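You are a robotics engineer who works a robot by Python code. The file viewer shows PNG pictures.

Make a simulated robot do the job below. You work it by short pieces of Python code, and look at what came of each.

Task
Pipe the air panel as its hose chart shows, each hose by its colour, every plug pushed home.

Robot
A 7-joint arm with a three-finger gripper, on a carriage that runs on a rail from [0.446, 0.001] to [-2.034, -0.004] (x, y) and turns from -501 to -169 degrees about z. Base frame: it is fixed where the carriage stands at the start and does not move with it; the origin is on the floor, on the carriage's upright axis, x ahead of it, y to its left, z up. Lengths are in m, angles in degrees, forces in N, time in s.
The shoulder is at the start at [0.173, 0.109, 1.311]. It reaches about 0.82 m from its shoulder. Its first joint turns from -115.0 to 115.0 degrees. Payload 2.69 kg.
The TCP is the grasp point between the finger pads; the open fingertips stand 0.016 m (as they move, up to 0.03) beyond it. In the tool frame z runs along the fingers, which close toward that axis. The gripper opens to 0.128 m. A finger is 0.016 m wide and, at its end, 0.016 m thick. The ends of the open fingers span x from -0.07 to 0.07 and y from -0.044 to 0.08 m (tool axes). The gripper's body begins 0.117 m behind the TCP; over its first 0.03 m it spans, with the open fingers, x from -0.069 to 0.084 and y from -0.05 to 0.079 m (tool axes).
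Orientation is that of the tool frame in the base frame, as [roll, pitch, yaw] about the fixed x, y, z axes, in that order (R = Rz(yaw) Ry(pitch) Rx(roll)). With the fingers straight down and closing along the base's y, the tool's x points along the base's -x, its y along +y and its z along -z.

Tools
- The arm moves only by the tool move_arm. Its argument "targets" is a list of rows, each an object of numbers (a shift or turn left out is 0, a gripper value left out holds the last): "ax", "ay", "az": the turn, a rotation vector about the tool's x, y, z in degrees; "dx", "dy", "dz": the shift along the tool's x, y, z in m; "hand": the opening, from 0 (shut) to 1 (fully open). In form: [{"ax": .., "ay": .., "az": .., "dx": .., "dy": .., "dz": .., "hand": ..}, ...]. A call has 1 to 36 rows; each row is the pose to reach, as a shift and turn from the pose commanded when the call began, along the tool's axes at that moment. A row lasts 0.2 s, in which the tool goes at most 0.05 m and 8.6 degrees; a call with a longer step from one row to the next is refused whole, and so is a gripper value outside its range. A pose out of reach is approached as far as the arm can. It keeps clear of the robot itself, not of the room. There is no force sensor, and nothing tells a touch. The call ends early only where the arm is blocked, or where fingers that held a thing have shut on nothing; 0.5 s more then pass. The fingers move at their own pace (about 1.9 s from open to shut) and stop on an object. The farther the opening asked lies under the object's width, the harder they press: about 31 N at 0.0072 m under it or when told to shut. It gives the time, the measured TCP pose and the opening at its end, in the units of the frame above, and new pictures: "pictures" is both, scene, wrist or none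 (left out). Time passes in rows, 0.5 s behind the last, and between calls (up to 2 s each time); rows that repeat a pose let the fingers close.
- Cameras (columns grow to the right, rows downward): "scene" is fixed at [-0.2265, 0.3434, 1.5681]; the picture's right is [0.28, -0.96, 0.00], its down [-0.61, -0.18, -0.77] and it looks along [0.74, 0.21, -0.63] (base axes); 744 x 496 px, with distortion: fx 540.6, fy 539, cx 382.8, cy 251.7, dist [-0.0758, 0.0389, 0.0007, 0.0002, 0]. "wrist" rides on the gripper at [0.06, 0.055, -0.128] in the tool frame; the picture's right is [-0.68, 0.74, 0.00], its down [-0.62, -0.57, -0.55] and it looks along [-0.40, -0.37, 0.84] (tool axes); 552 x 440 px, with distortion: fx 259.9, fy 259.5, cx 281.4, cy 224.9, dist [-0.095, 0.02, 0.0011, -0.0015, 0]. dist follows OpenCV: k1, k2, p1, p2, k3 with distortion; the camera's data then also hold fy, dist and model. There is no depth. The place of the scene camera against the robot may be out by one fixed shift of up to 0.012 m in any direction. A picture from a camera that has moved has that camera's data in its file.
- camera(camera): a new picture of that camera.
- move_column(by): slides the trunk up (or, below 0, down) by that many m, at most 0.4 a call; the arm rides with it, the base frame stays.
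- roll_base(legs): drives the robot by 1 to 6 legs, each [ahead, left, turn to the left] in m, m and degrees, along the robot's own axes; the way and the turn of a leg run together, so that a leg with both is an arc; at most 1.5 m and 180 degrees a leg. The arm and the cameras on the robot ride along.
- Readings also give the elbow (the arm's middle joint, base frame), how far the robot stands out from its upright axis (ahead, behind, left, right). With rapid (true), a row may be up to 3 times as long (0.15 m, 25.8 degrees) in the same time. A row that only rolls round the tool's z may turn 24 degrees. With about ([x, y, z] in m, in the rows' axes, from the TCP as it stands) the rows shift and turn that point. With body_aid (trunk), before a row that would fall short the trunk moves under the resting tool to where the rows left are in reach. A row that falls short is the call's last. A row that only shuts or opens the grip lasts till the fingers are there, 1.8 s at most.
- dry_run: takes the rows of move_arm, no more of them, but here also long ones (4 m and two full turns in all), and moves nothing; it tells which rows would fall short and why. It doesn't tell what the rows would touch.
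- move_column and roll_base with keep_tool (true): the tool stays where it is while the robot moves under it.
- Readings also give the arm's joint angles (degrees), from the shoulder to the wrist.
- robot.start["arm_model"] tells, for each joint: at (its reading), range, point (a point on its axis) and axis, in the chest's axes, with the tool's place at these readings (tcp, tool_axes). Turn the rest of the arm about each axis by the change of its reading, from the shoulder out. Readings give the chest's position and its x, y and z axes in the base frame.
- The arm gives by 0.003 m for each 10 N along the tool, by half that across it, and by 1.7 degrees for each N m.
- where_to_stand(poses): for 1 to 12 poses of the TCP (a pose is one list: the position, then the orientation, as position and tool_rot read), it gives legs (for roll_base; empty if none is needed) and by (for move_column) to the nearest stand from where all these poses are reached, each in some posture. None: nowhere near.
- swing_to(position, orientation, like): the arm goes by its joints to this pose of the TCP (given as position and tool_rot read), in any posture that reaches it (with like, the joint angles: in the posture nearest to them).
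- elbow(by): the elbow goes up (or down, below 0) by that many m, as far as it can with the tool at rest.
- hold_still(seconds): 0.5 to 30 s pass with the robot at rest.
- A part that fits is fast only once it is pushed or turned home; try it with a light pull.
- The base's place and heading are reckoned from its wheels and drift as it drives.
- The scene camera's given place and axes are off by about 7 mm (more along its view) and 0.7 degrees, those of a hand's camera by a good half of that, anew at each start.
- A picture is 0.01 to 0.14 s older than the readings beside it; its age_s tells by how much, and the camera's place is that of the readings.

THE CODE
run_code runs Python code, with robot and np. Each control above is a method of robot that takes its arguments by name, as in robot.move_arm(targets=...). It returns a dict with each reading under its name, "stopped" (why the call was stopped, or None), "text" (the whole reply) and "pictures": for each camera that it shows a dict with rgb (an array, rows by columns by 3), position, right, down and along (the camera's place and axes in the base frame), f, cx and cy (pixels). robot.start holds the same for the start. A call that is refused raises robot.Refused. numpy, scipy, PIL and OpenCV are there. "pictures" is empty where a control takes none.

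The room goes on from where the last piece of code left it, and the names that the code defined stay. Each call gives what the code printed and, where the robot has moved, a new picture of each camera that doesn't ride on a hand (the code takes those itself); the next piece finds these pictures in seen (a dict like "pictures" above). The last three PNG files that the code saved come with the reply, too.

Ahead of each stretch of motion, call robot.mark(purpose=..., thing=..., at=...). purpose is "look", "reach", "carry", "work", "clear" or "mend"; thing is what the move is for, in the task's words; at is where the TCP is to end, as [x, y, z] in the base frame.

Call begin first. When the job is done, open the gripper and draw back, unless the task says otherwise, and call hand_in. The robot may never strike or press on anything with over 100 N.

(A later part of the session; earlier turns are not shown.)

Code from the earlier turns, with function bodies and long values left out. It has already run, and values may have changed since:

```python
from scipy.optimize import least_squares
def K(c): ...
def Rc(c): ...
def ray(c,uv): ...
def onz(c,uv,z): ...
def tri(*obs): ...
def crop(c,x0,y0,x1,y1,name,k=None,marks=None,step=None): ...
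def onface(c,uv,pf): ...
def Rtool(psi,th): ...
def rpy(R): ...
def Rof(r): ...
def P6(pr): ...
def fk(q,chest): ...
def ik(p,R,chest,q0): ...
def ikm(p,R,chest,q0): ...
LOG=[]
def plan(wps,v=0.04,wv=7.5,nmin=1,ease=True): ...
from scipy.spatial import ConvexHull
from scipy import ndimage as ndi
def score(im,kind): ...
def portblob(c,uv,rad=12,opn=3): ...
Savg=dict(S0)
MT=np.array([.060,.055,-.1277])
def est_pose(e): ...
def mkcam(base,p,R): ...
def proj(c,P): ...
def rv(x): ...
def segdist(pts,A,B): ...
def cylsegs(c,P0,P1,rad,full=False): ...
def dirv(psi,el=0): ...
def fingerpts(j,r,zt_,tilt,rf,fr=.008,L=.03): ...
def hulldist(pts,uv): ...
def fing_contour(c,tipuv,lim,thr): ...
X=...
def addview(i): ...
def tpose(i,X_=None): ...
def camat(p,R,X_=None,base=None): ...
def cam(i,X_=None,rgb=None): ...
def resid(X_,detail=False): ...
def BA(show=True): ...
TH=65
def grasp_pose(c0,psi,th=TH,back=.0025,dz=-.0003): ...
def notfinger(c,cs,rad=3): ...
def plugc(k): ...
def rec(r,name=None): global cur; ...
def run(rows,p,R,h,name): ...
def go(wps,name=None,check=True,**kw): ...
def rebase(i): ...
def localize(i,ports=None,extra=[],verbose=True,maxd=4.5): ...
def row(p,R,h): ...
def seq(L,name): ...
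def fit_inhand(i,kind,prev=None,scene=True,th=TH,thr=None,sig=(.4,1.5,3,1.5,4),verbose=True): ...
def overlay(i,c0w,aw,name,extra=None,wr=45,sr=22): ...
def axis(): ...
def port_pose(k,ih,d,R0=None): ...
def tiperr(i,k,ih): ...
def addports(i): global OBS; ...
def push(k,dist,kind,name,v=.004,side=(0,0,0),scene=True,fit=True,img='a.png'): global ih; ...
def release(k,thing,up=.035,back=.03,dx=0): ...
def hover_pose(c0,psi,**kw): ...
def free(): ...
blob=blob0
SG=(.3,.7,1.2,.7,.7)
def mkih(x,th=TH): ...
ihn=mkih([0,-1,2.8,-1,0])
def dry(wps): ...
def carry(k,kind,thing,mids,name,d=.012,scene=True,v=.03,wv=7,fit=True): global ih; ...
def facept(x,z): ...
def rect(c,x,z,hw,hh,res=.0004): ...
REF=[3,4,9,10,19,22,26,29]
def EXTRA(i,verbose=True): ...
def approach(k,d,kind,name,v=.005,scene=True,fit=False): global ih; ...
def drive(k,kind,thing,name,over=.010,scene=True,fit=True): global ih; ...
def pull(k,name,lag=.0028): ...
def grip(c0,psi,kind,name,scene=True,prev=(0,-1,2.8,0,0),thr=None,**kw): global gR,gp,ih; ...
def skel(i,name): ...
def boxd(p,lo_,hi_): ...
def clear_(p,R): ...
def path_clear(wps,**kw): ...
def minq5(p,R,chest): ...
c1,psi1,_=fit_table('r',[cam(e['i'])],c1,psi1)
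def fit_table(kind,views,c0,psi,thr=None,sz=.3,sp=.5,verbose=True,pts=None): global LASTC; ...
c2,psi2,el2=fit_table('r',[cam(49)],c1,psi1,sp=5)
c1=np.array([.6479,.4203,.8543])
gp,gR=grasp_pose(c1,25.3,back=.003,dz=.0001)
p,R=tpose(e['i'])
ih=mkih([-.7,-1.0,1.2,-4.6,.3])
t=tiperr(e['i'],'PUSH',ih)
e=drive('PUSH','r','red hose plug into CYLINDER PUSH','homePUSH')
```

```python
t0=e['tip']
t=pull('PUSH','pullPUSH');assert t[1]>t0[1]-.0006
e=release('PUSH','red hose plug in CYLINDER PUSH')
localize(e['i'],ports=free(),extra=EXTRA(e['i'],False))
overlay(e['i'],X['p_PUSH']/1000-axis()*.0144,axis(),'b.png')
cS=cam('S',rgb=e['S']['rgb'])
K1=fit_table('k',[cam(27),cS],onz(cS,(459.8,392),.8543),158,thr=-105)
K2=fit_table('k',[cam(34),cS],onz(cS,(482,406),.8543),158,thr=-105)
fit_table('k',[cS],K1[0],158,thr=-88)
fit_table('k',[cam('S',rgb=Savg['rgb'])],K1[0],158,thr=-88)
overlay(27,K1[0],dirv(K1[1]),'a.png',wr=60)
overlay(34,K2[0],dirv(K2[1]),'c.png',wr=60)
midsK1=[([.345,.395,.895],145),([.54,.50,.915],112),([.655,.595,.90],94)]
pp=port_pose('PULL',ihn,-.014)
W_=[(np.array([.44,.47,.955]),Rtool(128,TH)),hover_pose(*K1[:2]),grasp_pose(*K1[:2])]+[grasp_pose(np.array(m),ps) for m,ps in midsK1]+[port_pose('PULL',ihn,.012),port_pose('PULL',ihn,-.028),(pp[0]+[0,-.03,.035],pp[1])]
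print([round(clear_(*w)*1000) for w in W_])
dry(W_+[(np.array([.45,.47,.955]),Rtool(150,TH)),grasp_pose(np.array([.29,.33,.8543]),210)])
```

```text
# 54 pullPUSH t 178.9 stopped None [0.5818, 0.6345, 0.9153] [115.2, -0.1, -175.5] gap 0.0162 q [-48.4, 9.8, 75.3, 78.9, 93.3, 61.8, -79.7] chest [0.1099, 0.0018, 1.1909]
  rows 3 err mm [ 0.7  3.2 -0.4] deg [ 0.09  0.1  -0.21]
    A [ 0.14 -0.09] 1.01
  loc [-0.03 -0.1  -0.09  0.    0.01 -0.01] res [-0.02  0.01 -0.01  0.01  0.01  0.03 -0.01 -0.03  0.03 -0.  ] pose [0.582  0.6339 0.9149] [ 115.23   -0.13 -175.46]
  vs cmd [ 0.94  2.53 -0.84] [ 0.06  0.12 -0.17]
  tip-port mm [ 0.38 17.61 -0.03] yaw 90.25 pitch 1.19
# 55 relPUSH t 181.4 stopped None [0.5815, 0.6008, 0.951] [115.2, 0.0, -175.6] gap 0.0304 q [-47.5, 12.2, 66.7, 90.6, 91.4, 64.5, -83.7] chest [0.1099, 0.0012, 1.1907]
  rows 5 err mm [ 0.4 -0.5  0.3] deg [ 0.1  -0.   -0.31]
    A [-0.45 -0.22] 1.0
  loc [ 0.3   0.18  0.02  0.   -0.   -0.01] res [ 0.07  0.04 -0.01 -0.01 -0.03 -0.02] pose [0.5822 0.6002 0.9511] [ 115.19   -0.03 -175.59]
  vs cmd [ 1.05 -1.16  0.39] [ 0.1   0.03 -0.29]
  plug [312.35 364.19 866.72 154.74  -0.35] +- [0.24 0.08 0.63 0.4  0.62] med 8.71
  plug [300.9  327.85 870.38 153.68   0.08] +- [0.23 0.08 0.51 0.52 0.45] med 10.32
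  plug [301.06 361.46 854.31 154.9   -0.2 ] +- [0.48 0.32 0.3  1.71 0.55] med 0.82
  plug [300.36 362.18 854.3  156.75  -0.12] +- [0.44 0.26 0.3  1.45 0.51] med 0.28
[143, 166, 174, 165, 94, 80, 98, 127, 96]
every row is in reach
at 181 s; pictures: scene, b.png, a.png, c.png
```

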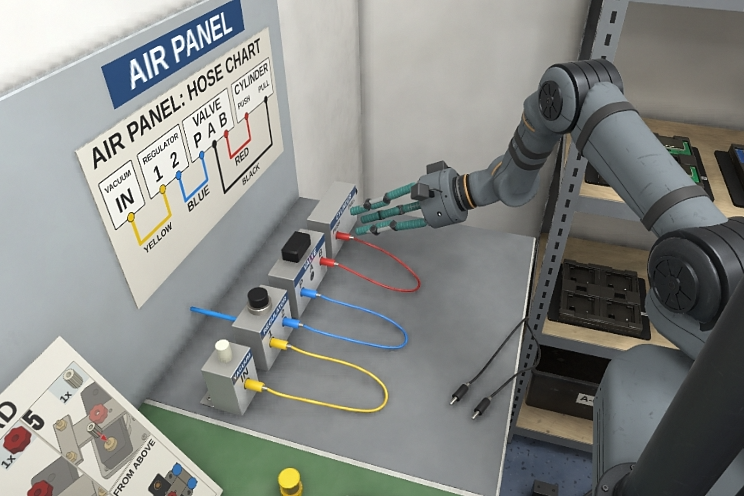

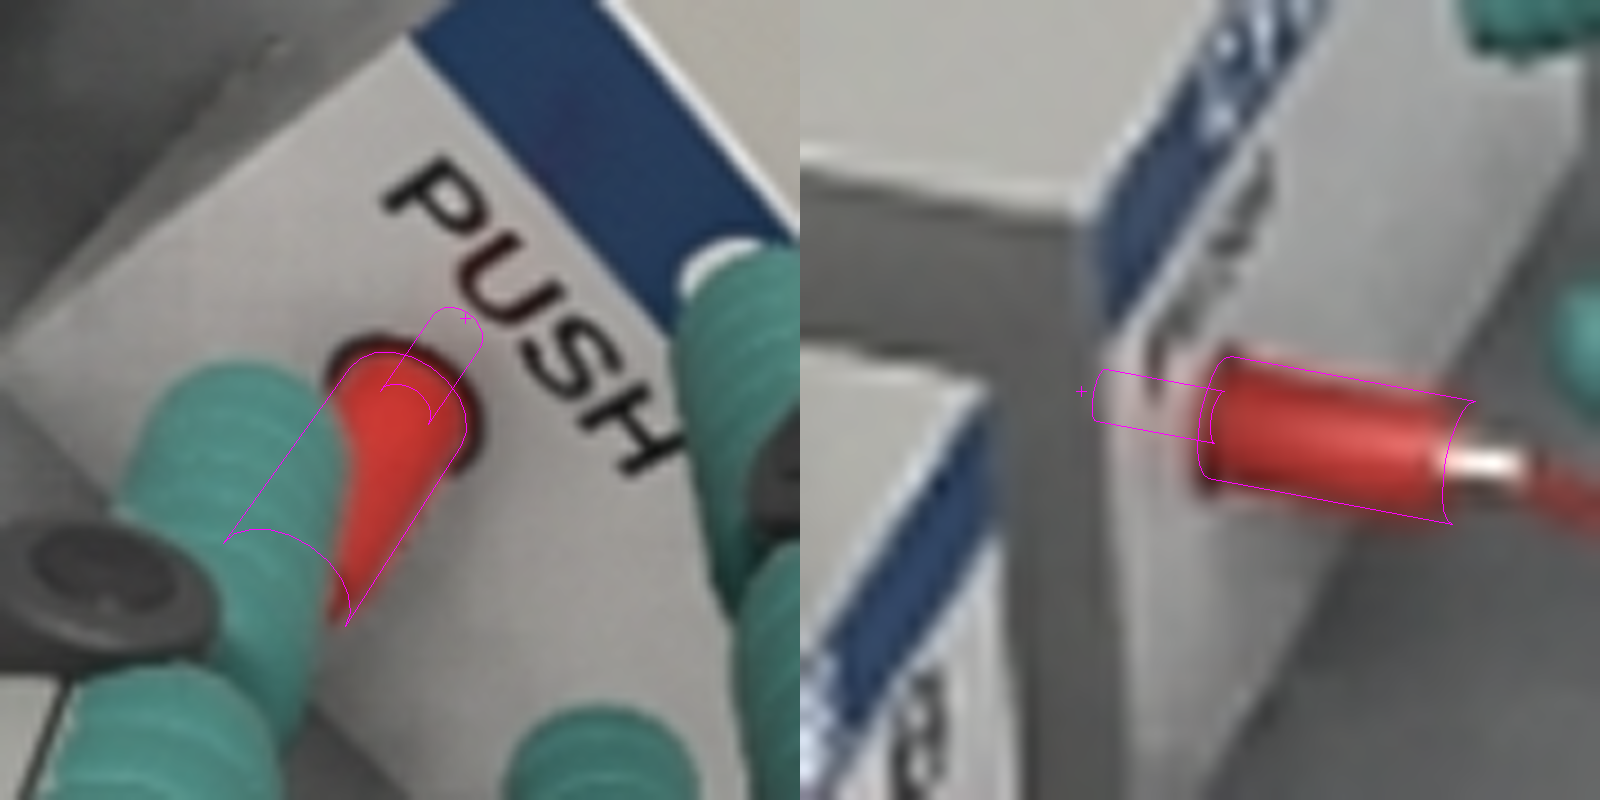

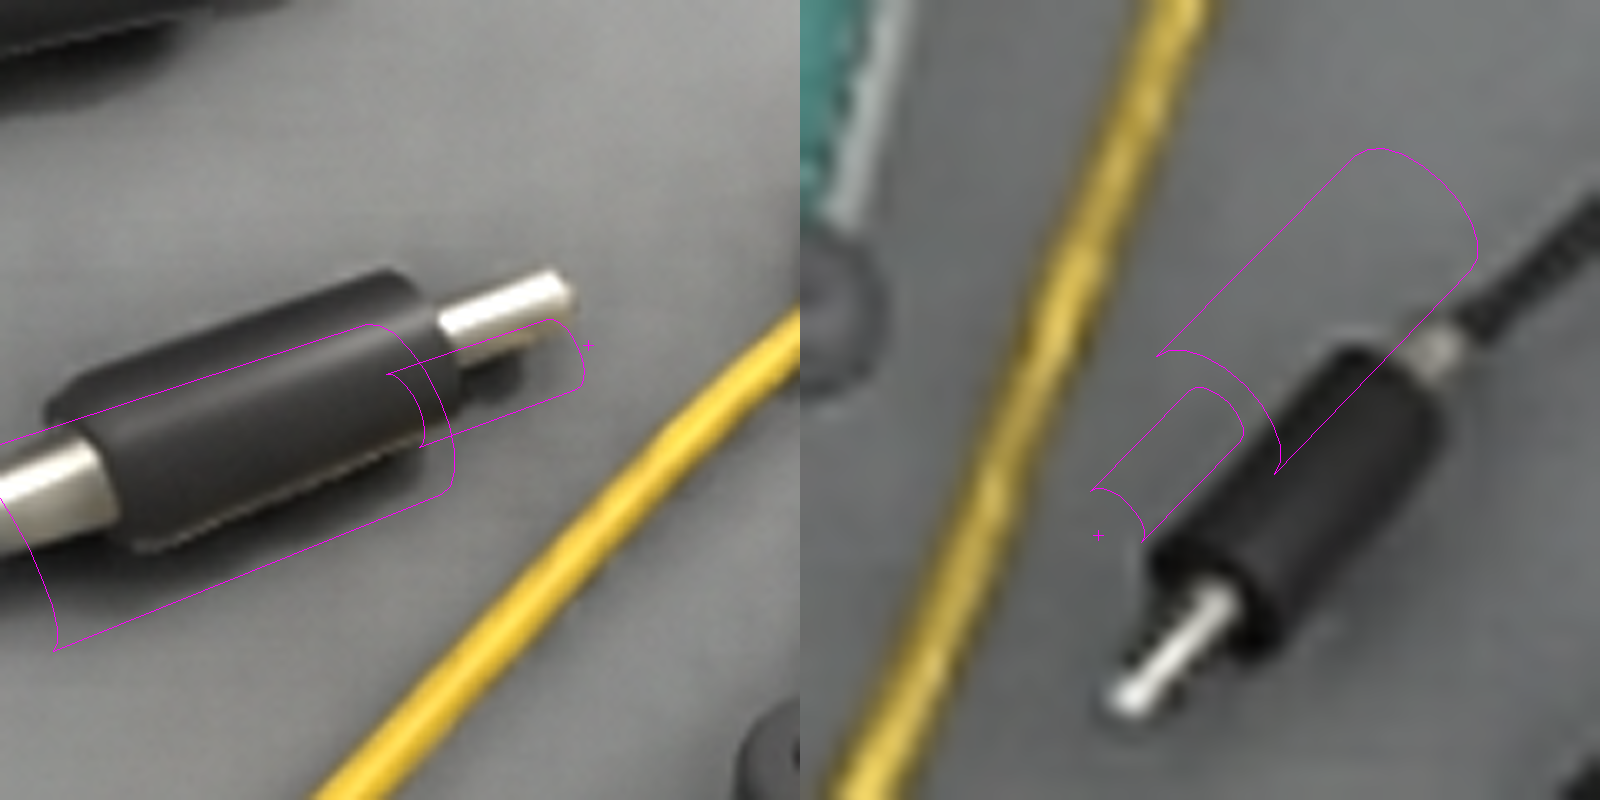

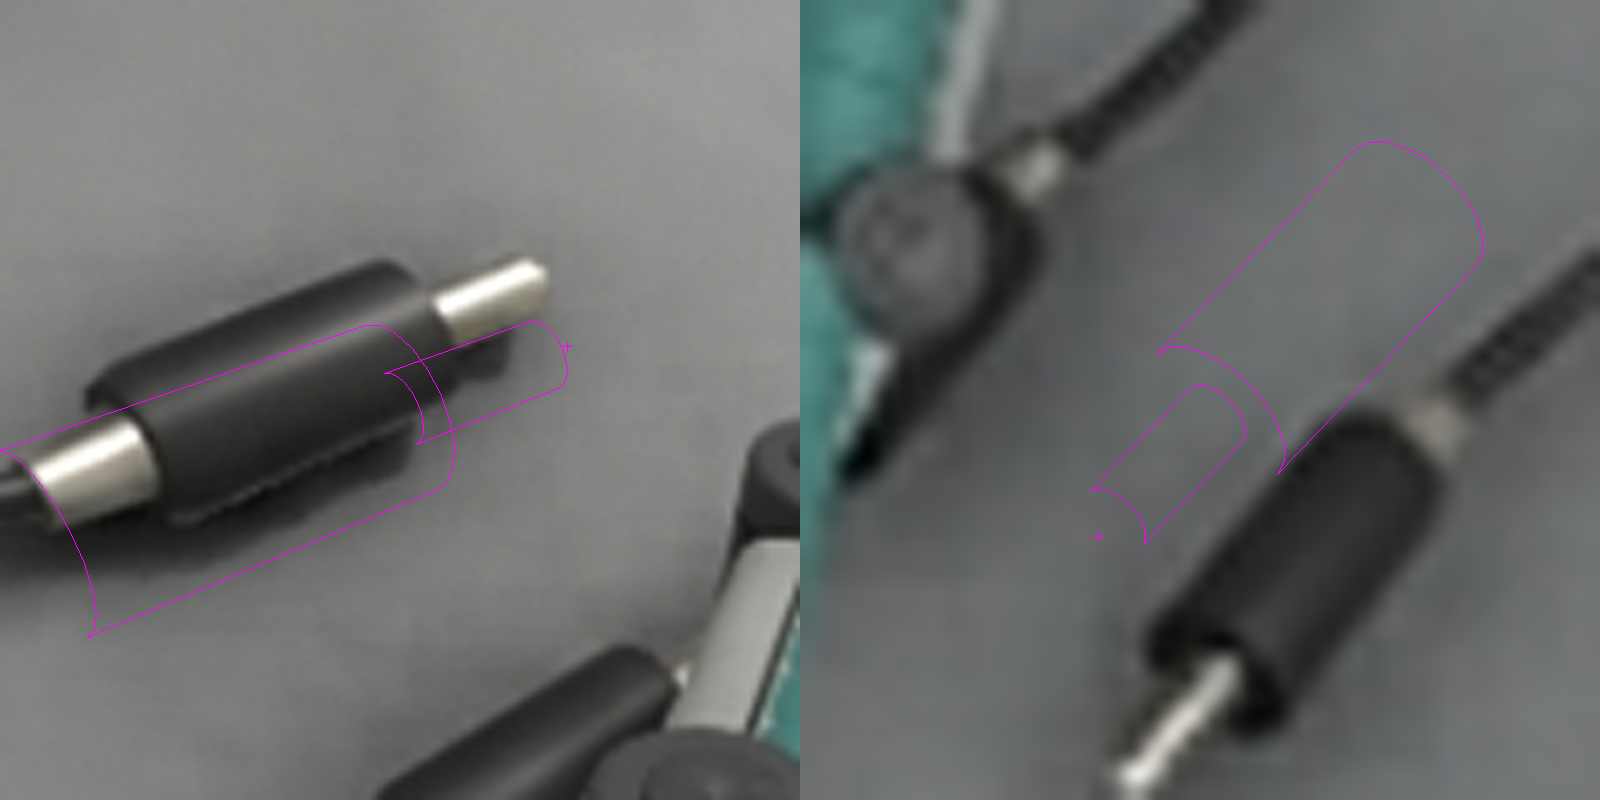

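```python
c0,psi=np.array([.3005,.3621,.8543]),157.7
overlay(27,c0,dirv(psi),'b.png',wr=60)
robot.mark(purpose='reach',thing='black hose plug',at=[float(x) for x in grasp_pose(c0,psi)[0]])
hp,hR=hover_pose(c0,psi,back=.003)
e=go([(np.array([.44,.47,.955]),Rtool(128,TH)),(hp-[0,0,.003],hR)],'hoverK1',v=.04,wv=7)
localize(e['i'],ports=free(),extra=EXTRA(e['i']))
overlay(e['i'],c0,dirv(psi),'a.png',wr=35)
crop(e['W'],0,0,552,440,'c.png',k=2)
```

```text
# 56 hoverK1 t 183.7 stopped None [0.3344, 0.3483, 0.892] [114.7, 0.3, -112.3] gap 0.0304 q [-33.6, 2.4, 72.5, 108.7, 32.7, 76.2, -112.8] chest [0.1099, 0.0014, 1.1907]
  rows 10 err mm [ 2.  -0.7  0.4] deg [0.39 0.16 0.  ]
   lm 
  loc [0. 0. 0. 0. 0. 0.] res [] pose [0.3341 0.348  0.8921] [ 114.62    0.27 -112.3 ]
  vs cmd [ 1.65 -0.99  0.58] [ 0.4   0.24 -0.  ]
at 184 s; pictures: scene, b.png, a.png, c.png
```

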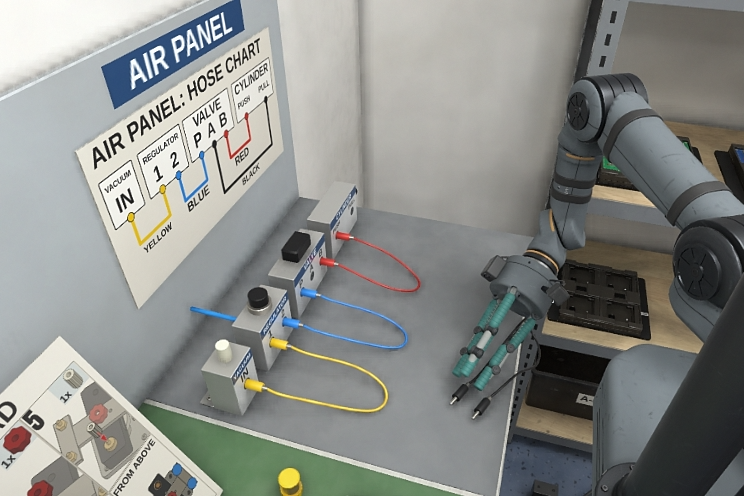

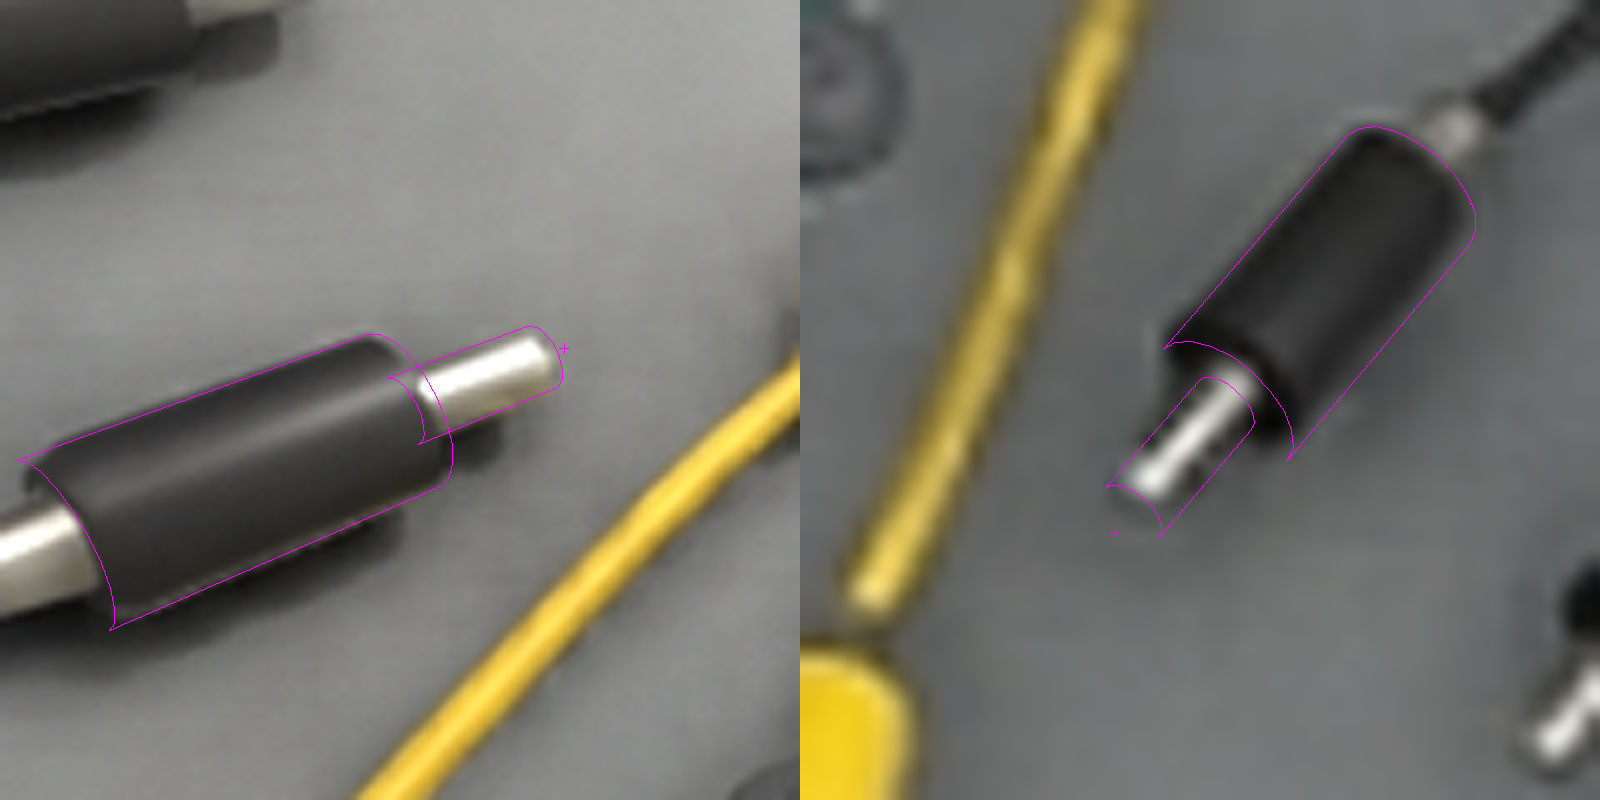

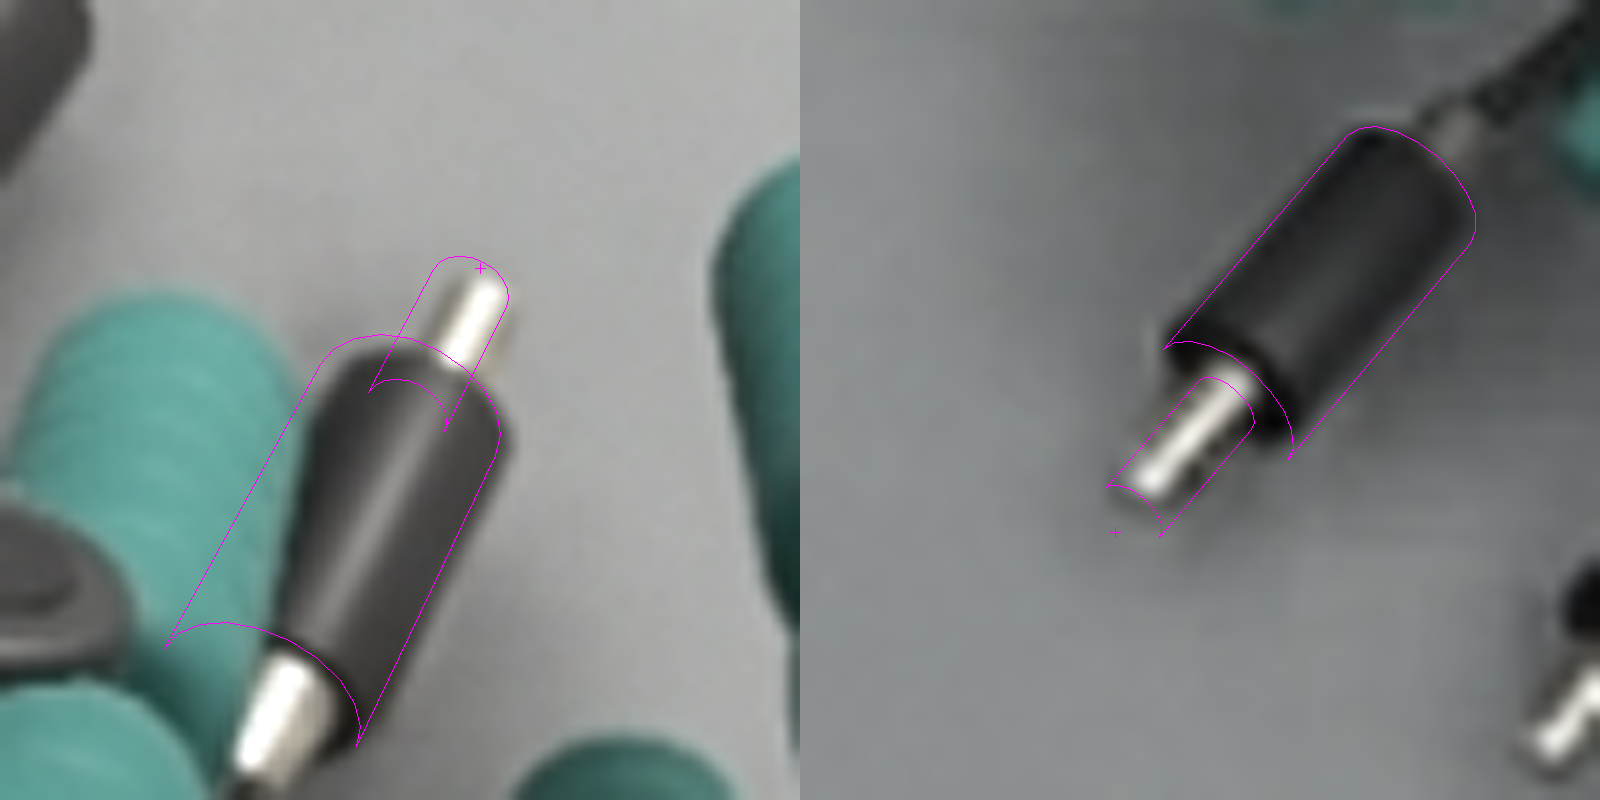

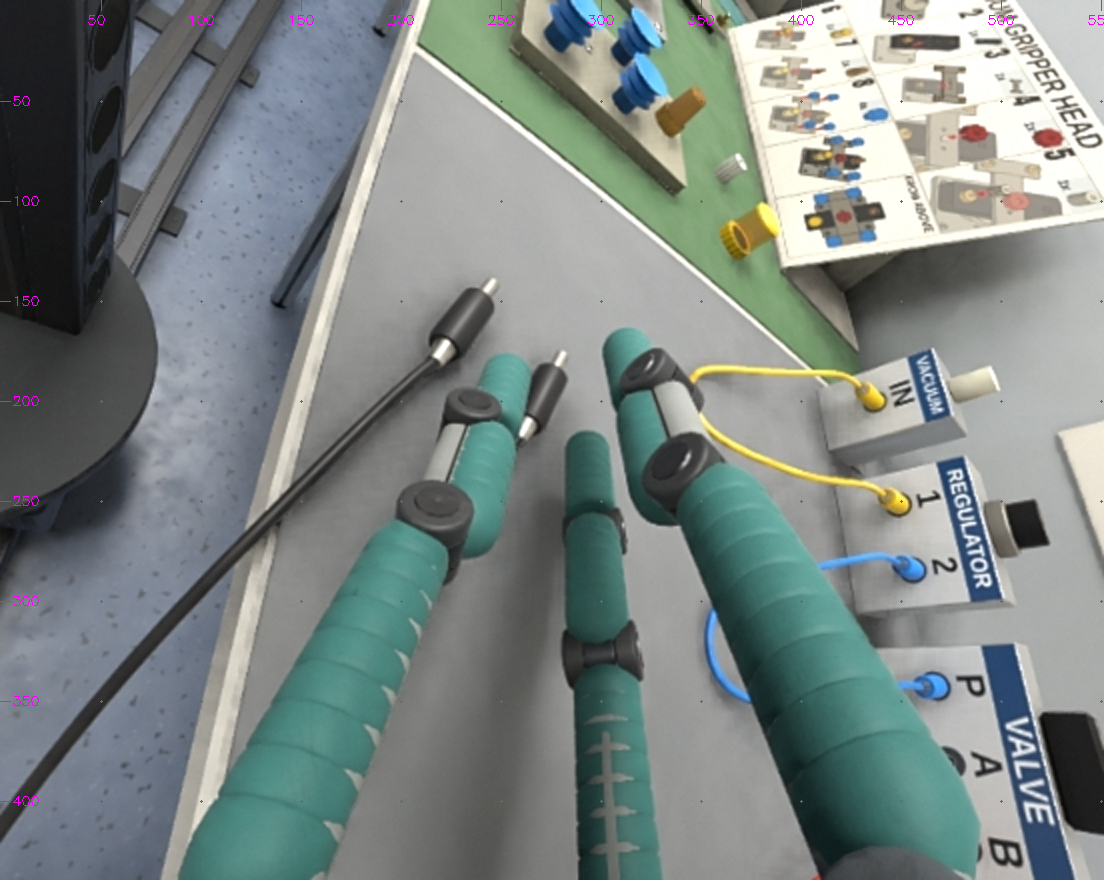

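```python
def edgepts(c,P0,P1,rng=2.5,full=False):
    rad=X['dim'][0]/1000;a=(P1-P0)/np.linalg.norm(P1-P0);u=np.cross(a,[0,0,1.]);u/=np.linalg.norm(u);v=np.cross(a,u)
    an=np.linspace(0,2*np.pi,48);ring=rad*(np.cos(an)[:,None]*u+np.sin(an)[:,None]*v)
    uv=proj(c,np.r_[P0+ring,P1+ring]);H=uv[ConvexHull(uv).vertices];H=np.r_[H,H[:1]]
    L=np.r_[0,np.cumsum(np.linalg.norm(np.diff(H,axis=0),axis=1))];ss=np.arange(0,L[-1],1.)
    at=lambda s_:np.c_[np.interp(s_%L[-1],L,H[:,0]),np.interp(s_%L[-1],L,H[:,1])]
    Q=at(ss);T=at(ss+.5)-at(ss-.5);N=np.c_[T[:,1],-T[:,0]];N/=np.linalg.norm(N,axis=1)[:,None]
    if ((Q-Q.mean(0))*N).sum()<0: N=-N
    g=c['rgb'].astype(float).mean(2);fs=score(c['rgb'],'f');ts=np.arange(-rng-.5,rng+.51,.1);out=[]
    r0,r1=proj(c,[P0,P1]);d=(r1-r0)/np.linalg.norm(r1-r0)
    for q,n in zip(Q,N):
        if (q-r0)@d<1: continue
        S_=q+ts[:,None]*n;pr=ndi.map_coordinates(g,[S_[:,1],S_[:,0]],order=3);gr=pr[10:]-pr[:-10];j=gr.argmax()
        if gr[j]<14 or j in(0,len(gr)-1): continue
        m=S_[j+5];F_=m+np.array([-1.5,0,1.5])[:,None]*n
        if ndi.map_coordinates(fs,[F_[:,1],F_[:,0]],order=1).max()>16: continue
        out.append(m)
    return np.array(out).reshape(-1,2)
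def cylhull(c,P0,P1):
    rad=X['dim'][0]/1000;a=(P1-P0)/np.linalg.norm(P1-P0);u=np.cross(a,[0,0,1.]);u/=np.linalg.norm(u);v=np.cross(a,u)
    an=np.linspace(0,2*np.pi,48);ring=rad*(np.cos(an)[:,None]*u+np.sin(an)[:,None]*v);return proj(c,np.r_[P0+ring,P1+ring])
def edgefit(geo,x0,sig,cams):
    x=np.array(x0,float);h=.0141
    for it,rng in enumerate((3,2,1.5)):
        P,a=geo(x);ob=[(c,edgepts(c,P-a*h,P+a*h,rng if c['f']<400 else 1.3)) for c in cams]
        def f(x):
            P,a=geo(x);return np.concatenate([(x-x0)/sig]+[hulldist(q,cylhull(c,P-a*h,P+a*h))/.6 for c,q in ob if len(q)])
        r=least_squares(f,x,loss='soft_l1');x=r.x
    print('  edgefit',x.round(2),'+-',np.sqrt(np.diag(np.linalg.pinv(r.jac.T@r.jac))).round(2),[len(q) for c,q in ob],'med',np.median(abs(r.fun[len(x):])).round(2))
    return x
def black_table(cams,c0,psi):
    x=edgefit(lambda x:(x[:3]/1000,dirv(x[3])),np.r_[c0*1000,psi],np.array([3,3,.3,3]),cams);return x[:3]/1000,x[3]
fit_inhand0=fit_inhand
def fit_inhand(i,kind,prev=None,scene=True,sig=SG,**kw):
    if kind!='k': return fit_inhand0(i,kind,prev=prev,scene=scene,sig=sig,**kw)
    p,R=tpose(i)
    def geo(x): _,c_,a=mkih(x);return p+R@c_,R@a
    return mkih(edgefit(geo,np.array(prev,float),np.array([.3,.6,1.5,1.5,.7]),[cam(i)]+([cam('S',rgb=LOG[i]['S']['rgb'])] if scene else [])))
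black_table([cam(27)],c0,psi)
c1,psi1=black_table([cam(56)],c0,psi)
overlay(56,c1,dirv(psi1),'a.png',wr=35)
e=grip(c1,(psi1+157.7)/2,'k','gripK1',back=.003,scene=False)
```

```text
edgefit [299.43 361.42 851.81 156.71] +- [0.4  0.06 0.7  0.26] [122] med 0.2
  edgefit [300.77 363.09 854.28 156.57] +- [0.3  0.29 0.3  0.62] [53] med 0.17
# 57 gripK1 t 189.8 stopped None [0.3246, 0.3519, 0.8753] [115.0, -0.1, -113.1] gap 0.016 q [-34.7, 2.7, 75.4, 108.2, 35.9, 74.3, -114.0] chest [0.1098, 0.0009, 1.1907]
  rows 5 err mm [-0.6 -0.9  0.4] deg [-0.09  0.04 -0.23]
    A [-0.59 -0.46] 0.99
  loc [ 0.41  0.15  0.42  0.02  0.01 -0.02] res [ 0.14  0.08 -0.02  0.05 -0.03 -0.07] pose [0.3255 0.3523 0.8763] [ 114.94   -0.04 -113.12]
  vs cmd [ 0.28 -0.49  1.33] [-0.02  0.07 -0.25]
  edgefit [-0.33 -0.69  2.66 -2.69  0.06] +- [0.3  0.52 0.63 0.76 0.7 ] [45] med 0.17
at 190 s; pictures: scene, a.png, b.png
```

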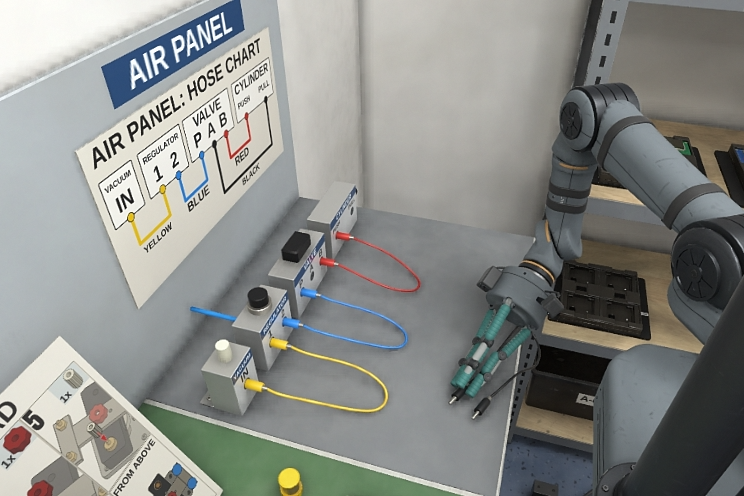

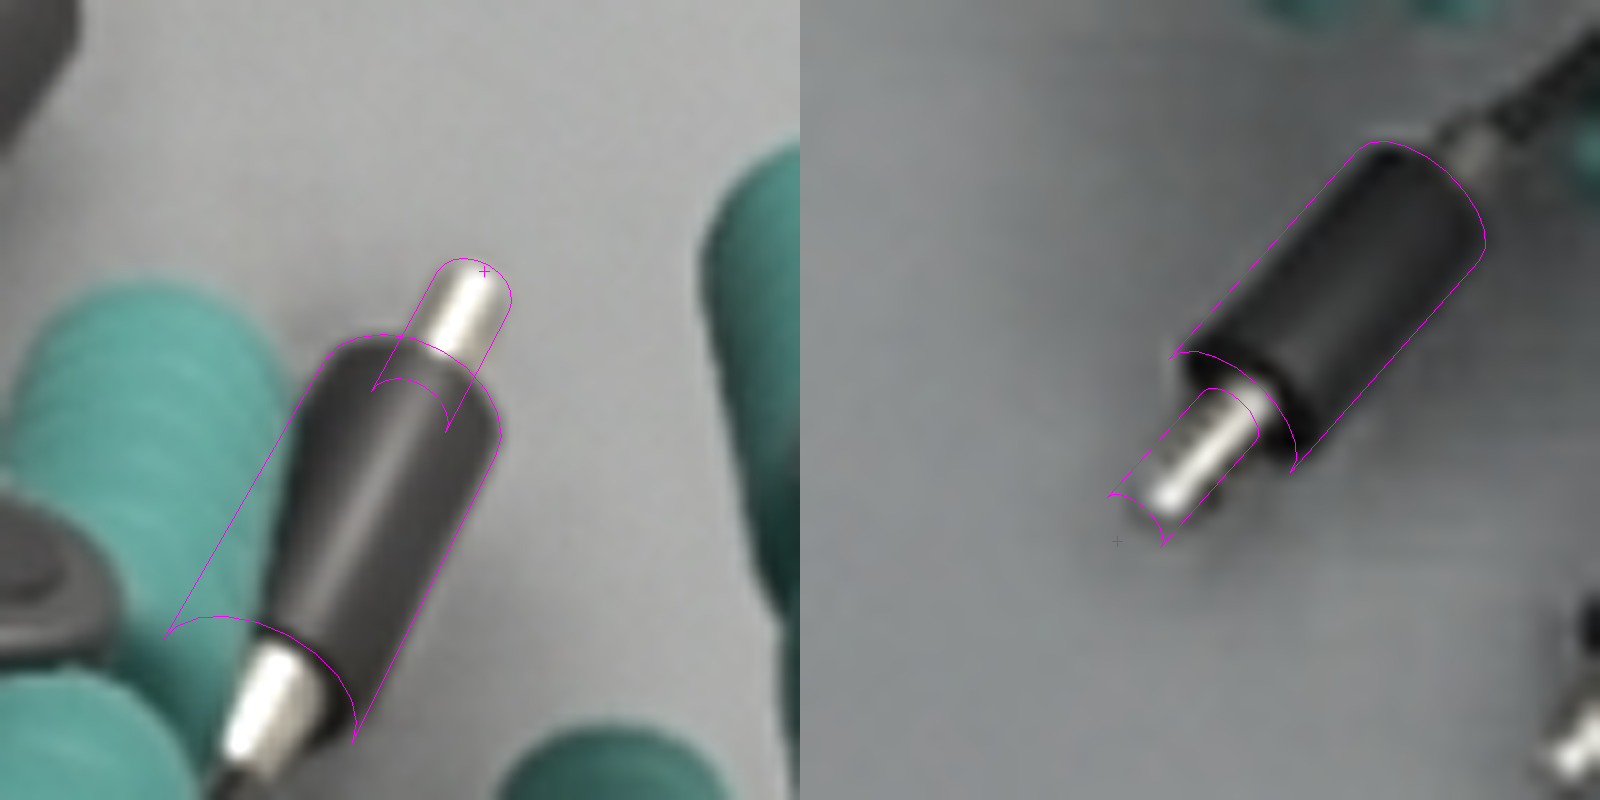

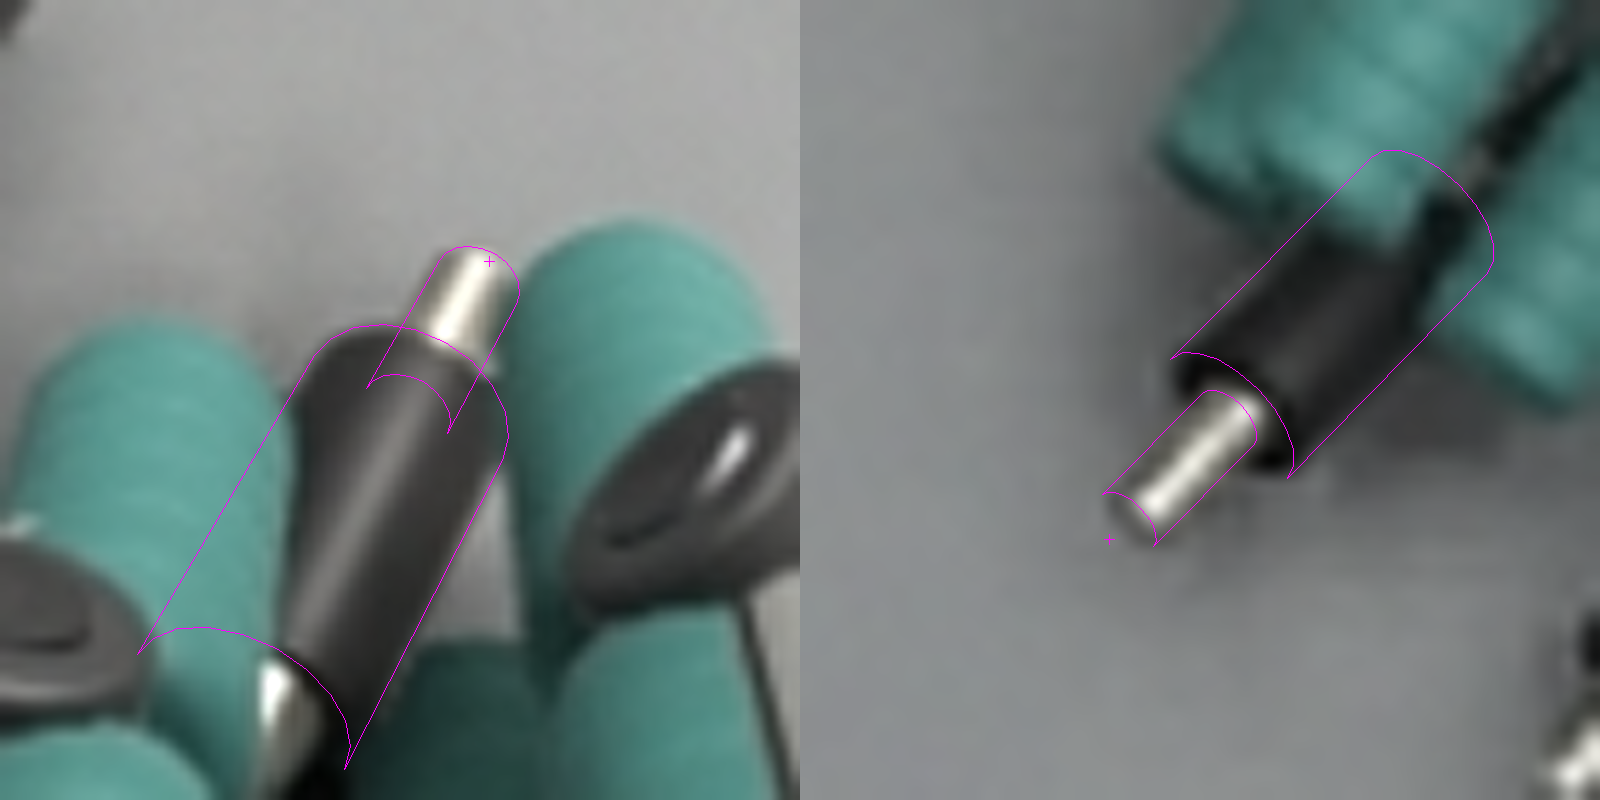

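```python
e=carry('PULL','k','black hose plug to CYLINDER PULL',[([.325,.41,.893],142),([.45,.49,.915],112),([.635,.58,.908],93)],'prePULL',scene=False,v=.035)
```

```text
# 58 prePULL t 194.5 stopped None [0.6693, 0.6056, 0.9148] [115.3, 0.2, -177.5] gap 0.0163 q [-38.2, 5.1, 82.5, 58.3, 80.3, 60.2, -62.2] chest [0.1098, 0.0014, 1.1907]
  rows 16 err mm [-1.4  2.8 -0.6] deg [-0.23 -0.21 -0.3 ]
   lm 0.600/51:0.4,1.1 0.625/51:0.3,1.1 0.650/51:0.3,1.2 0.580/51:0.5,1.2 0.670/51:0.3,1.3
  loc [-0.35 -0.41 -0.93 -0.01 -0.    0.01] res [ 0.03  0.    0.07 -0.03 -0.03  0.02 -0.07  0.02 -0.11  0.01] pose [0.6695 0.6045 0.9145] [ 115.34    0.15 -177.44]
  vs cmd [-1.21  1.74 -0.83] [-0.27 -0.16 -0.24]
  edgefit [-0.42 -0.67  2.69 -2.3  -0.01] +- [0.23 0.41 0.5  0.88 0.69] [38] med 0.17
  tip-port mm [ -1.03 -10.33  -1.12] yaw 90.26 pitch -0.35
at 195 s; pictures: scene, a.png, c.png
```

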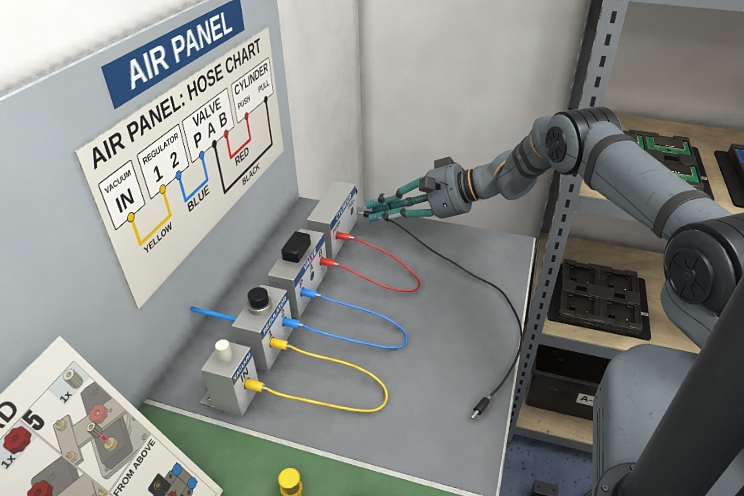

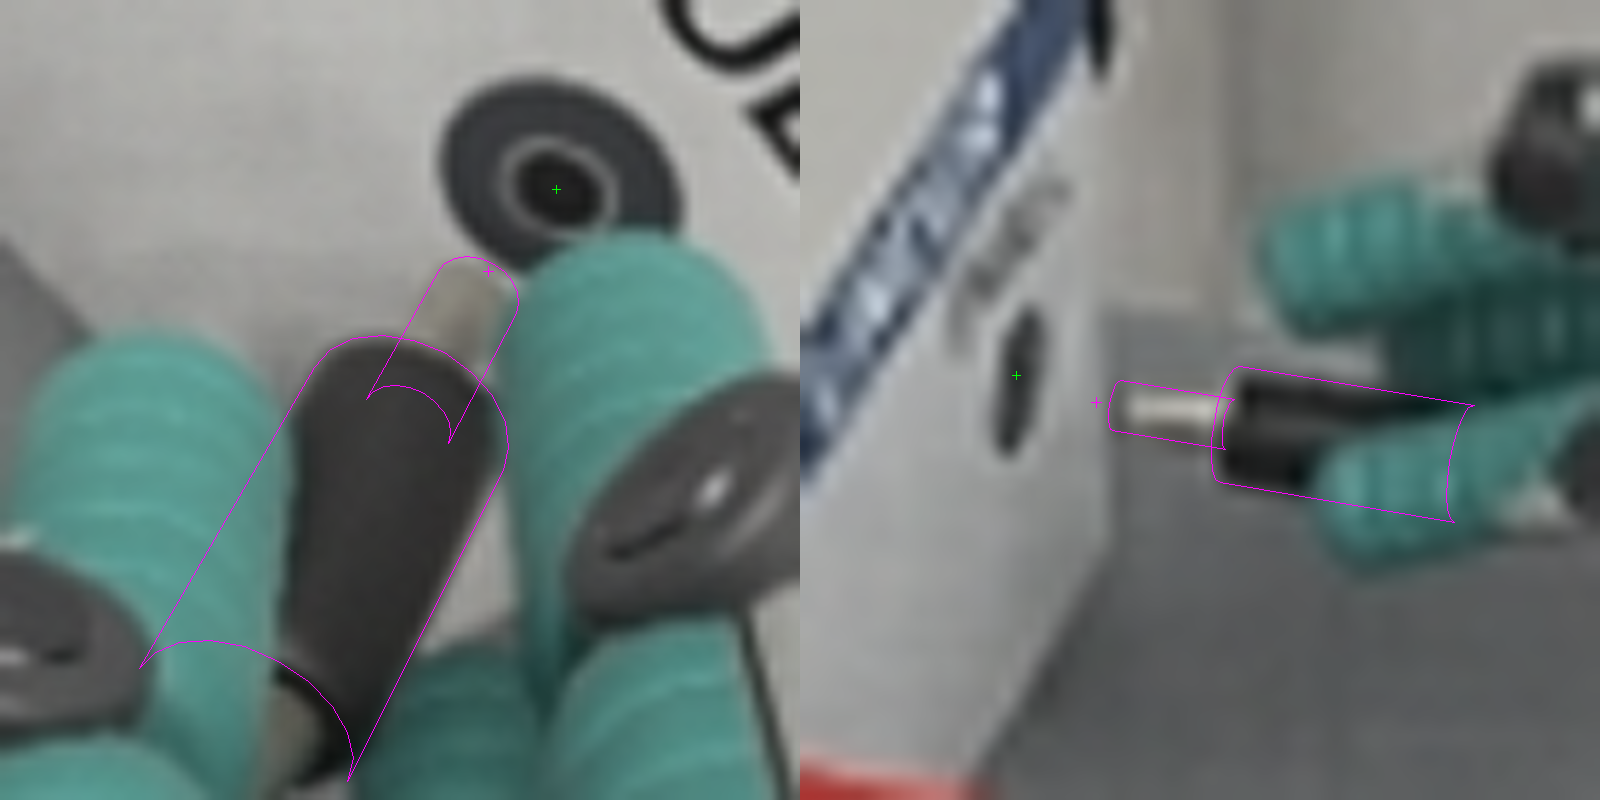

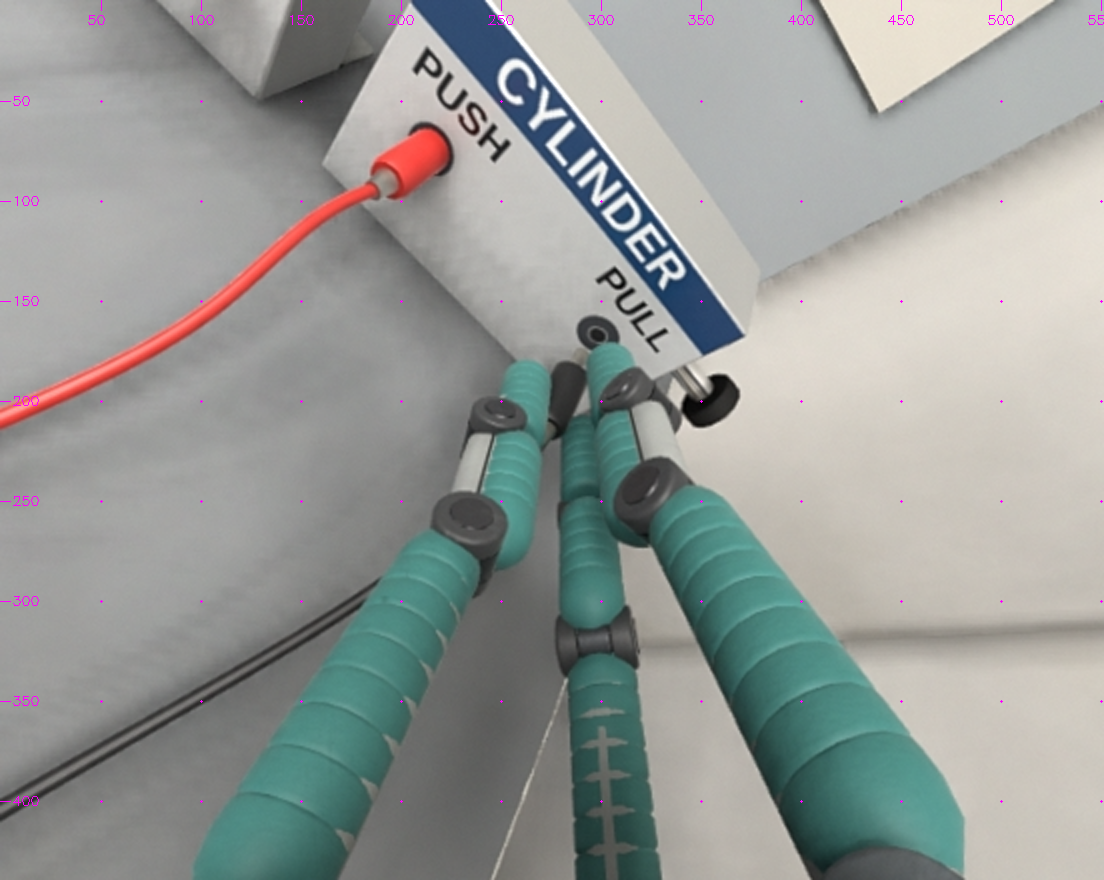

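```python
REF.append(58)
ih=mkih([-.3,-.6,2.3,-2.5,0])
e=approach('PULL',.002,'k','mouthPULL')
t=tiperr(e['i'],'PULL',ih);assert np.hypot(t[0],t[2])<.0018 and t[1]<.0006
e=drive('PULL','k','black hose plug into CYLINDER PULL','homePULL',fit=False,over=.0105)
```

```text
# 59 mouthPULL t 197.9 stopped None [0.6692, 0.6132, 0.9154] [115.0, 0.0, -177.3] gap 0.0163 q [-38.2, 4.4, 83.9, 55.0, 79.6, 59.8, -59.9] chest [0.1098, 0.0014, 1.1907]
  rows 2 err mm [-1.4  0.1  0.2] deg [-0.   -0.    0.09]
   lm 0.600/58:-0.3,0.2 0.625/58:-0.3,0.2 0.650/58:-0.4,0.2 0.580/58:-0.3,0.2
  loc [ 0.3  -0.15 -0.1  -0.   -0.   -0.  ] res [-0.03 -0.01 -0.01 -0.01  0.06  0.02 -0.    0.03] pose [0.6702 0.6129 0.9154] [ 114.95   -0.   -177.31]
  vs cmd [-0.34 -0.18  0.19] [0.05 0.01 0.08]
  tip-port mm [-0.42 -2.16  0.24] yaw 90.19 pitch 0.05
  tip-port mm [-0.42 -2.16  0.24] yaw 90.19 pitch 0.05
  tip-port mm [-0.42 -2.16  0.24] yaw 90.19 pitch 0.05
# 60 homePULL t 200.4 stopped None [0.6711, 0.6323, 0.915] [115.4, -0.2, -177.3] gap 0.0163 q [-38.1, 2.3, 88.4, 43.5, 75.3, 57.4, -49.5] chest [0.1092, -0.0025, 1.1905]
  rows 8 err mm [  0.6 -10.5  -0.2] deg [-0.41  0.18  0.09]
  loc [-0.   -0.13 -0.41 -0.   -0.01  0.  ] res [-0.03  0.03 -0.02  0.    0.01 -0.03  0.01  0.01] pose [0.6717 0.6326 0.915 ] [ 115.4    -0.17 -177.26]
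  vs cmd [  1.19 -10.21  -0.27] [-0.4   0.15  0.13]
  tip-port mm [ 0.95 17.34 -0.67] yaw 90.24 pitch -0.4
at 201 s; pictures: scene, b.png, a.png
```

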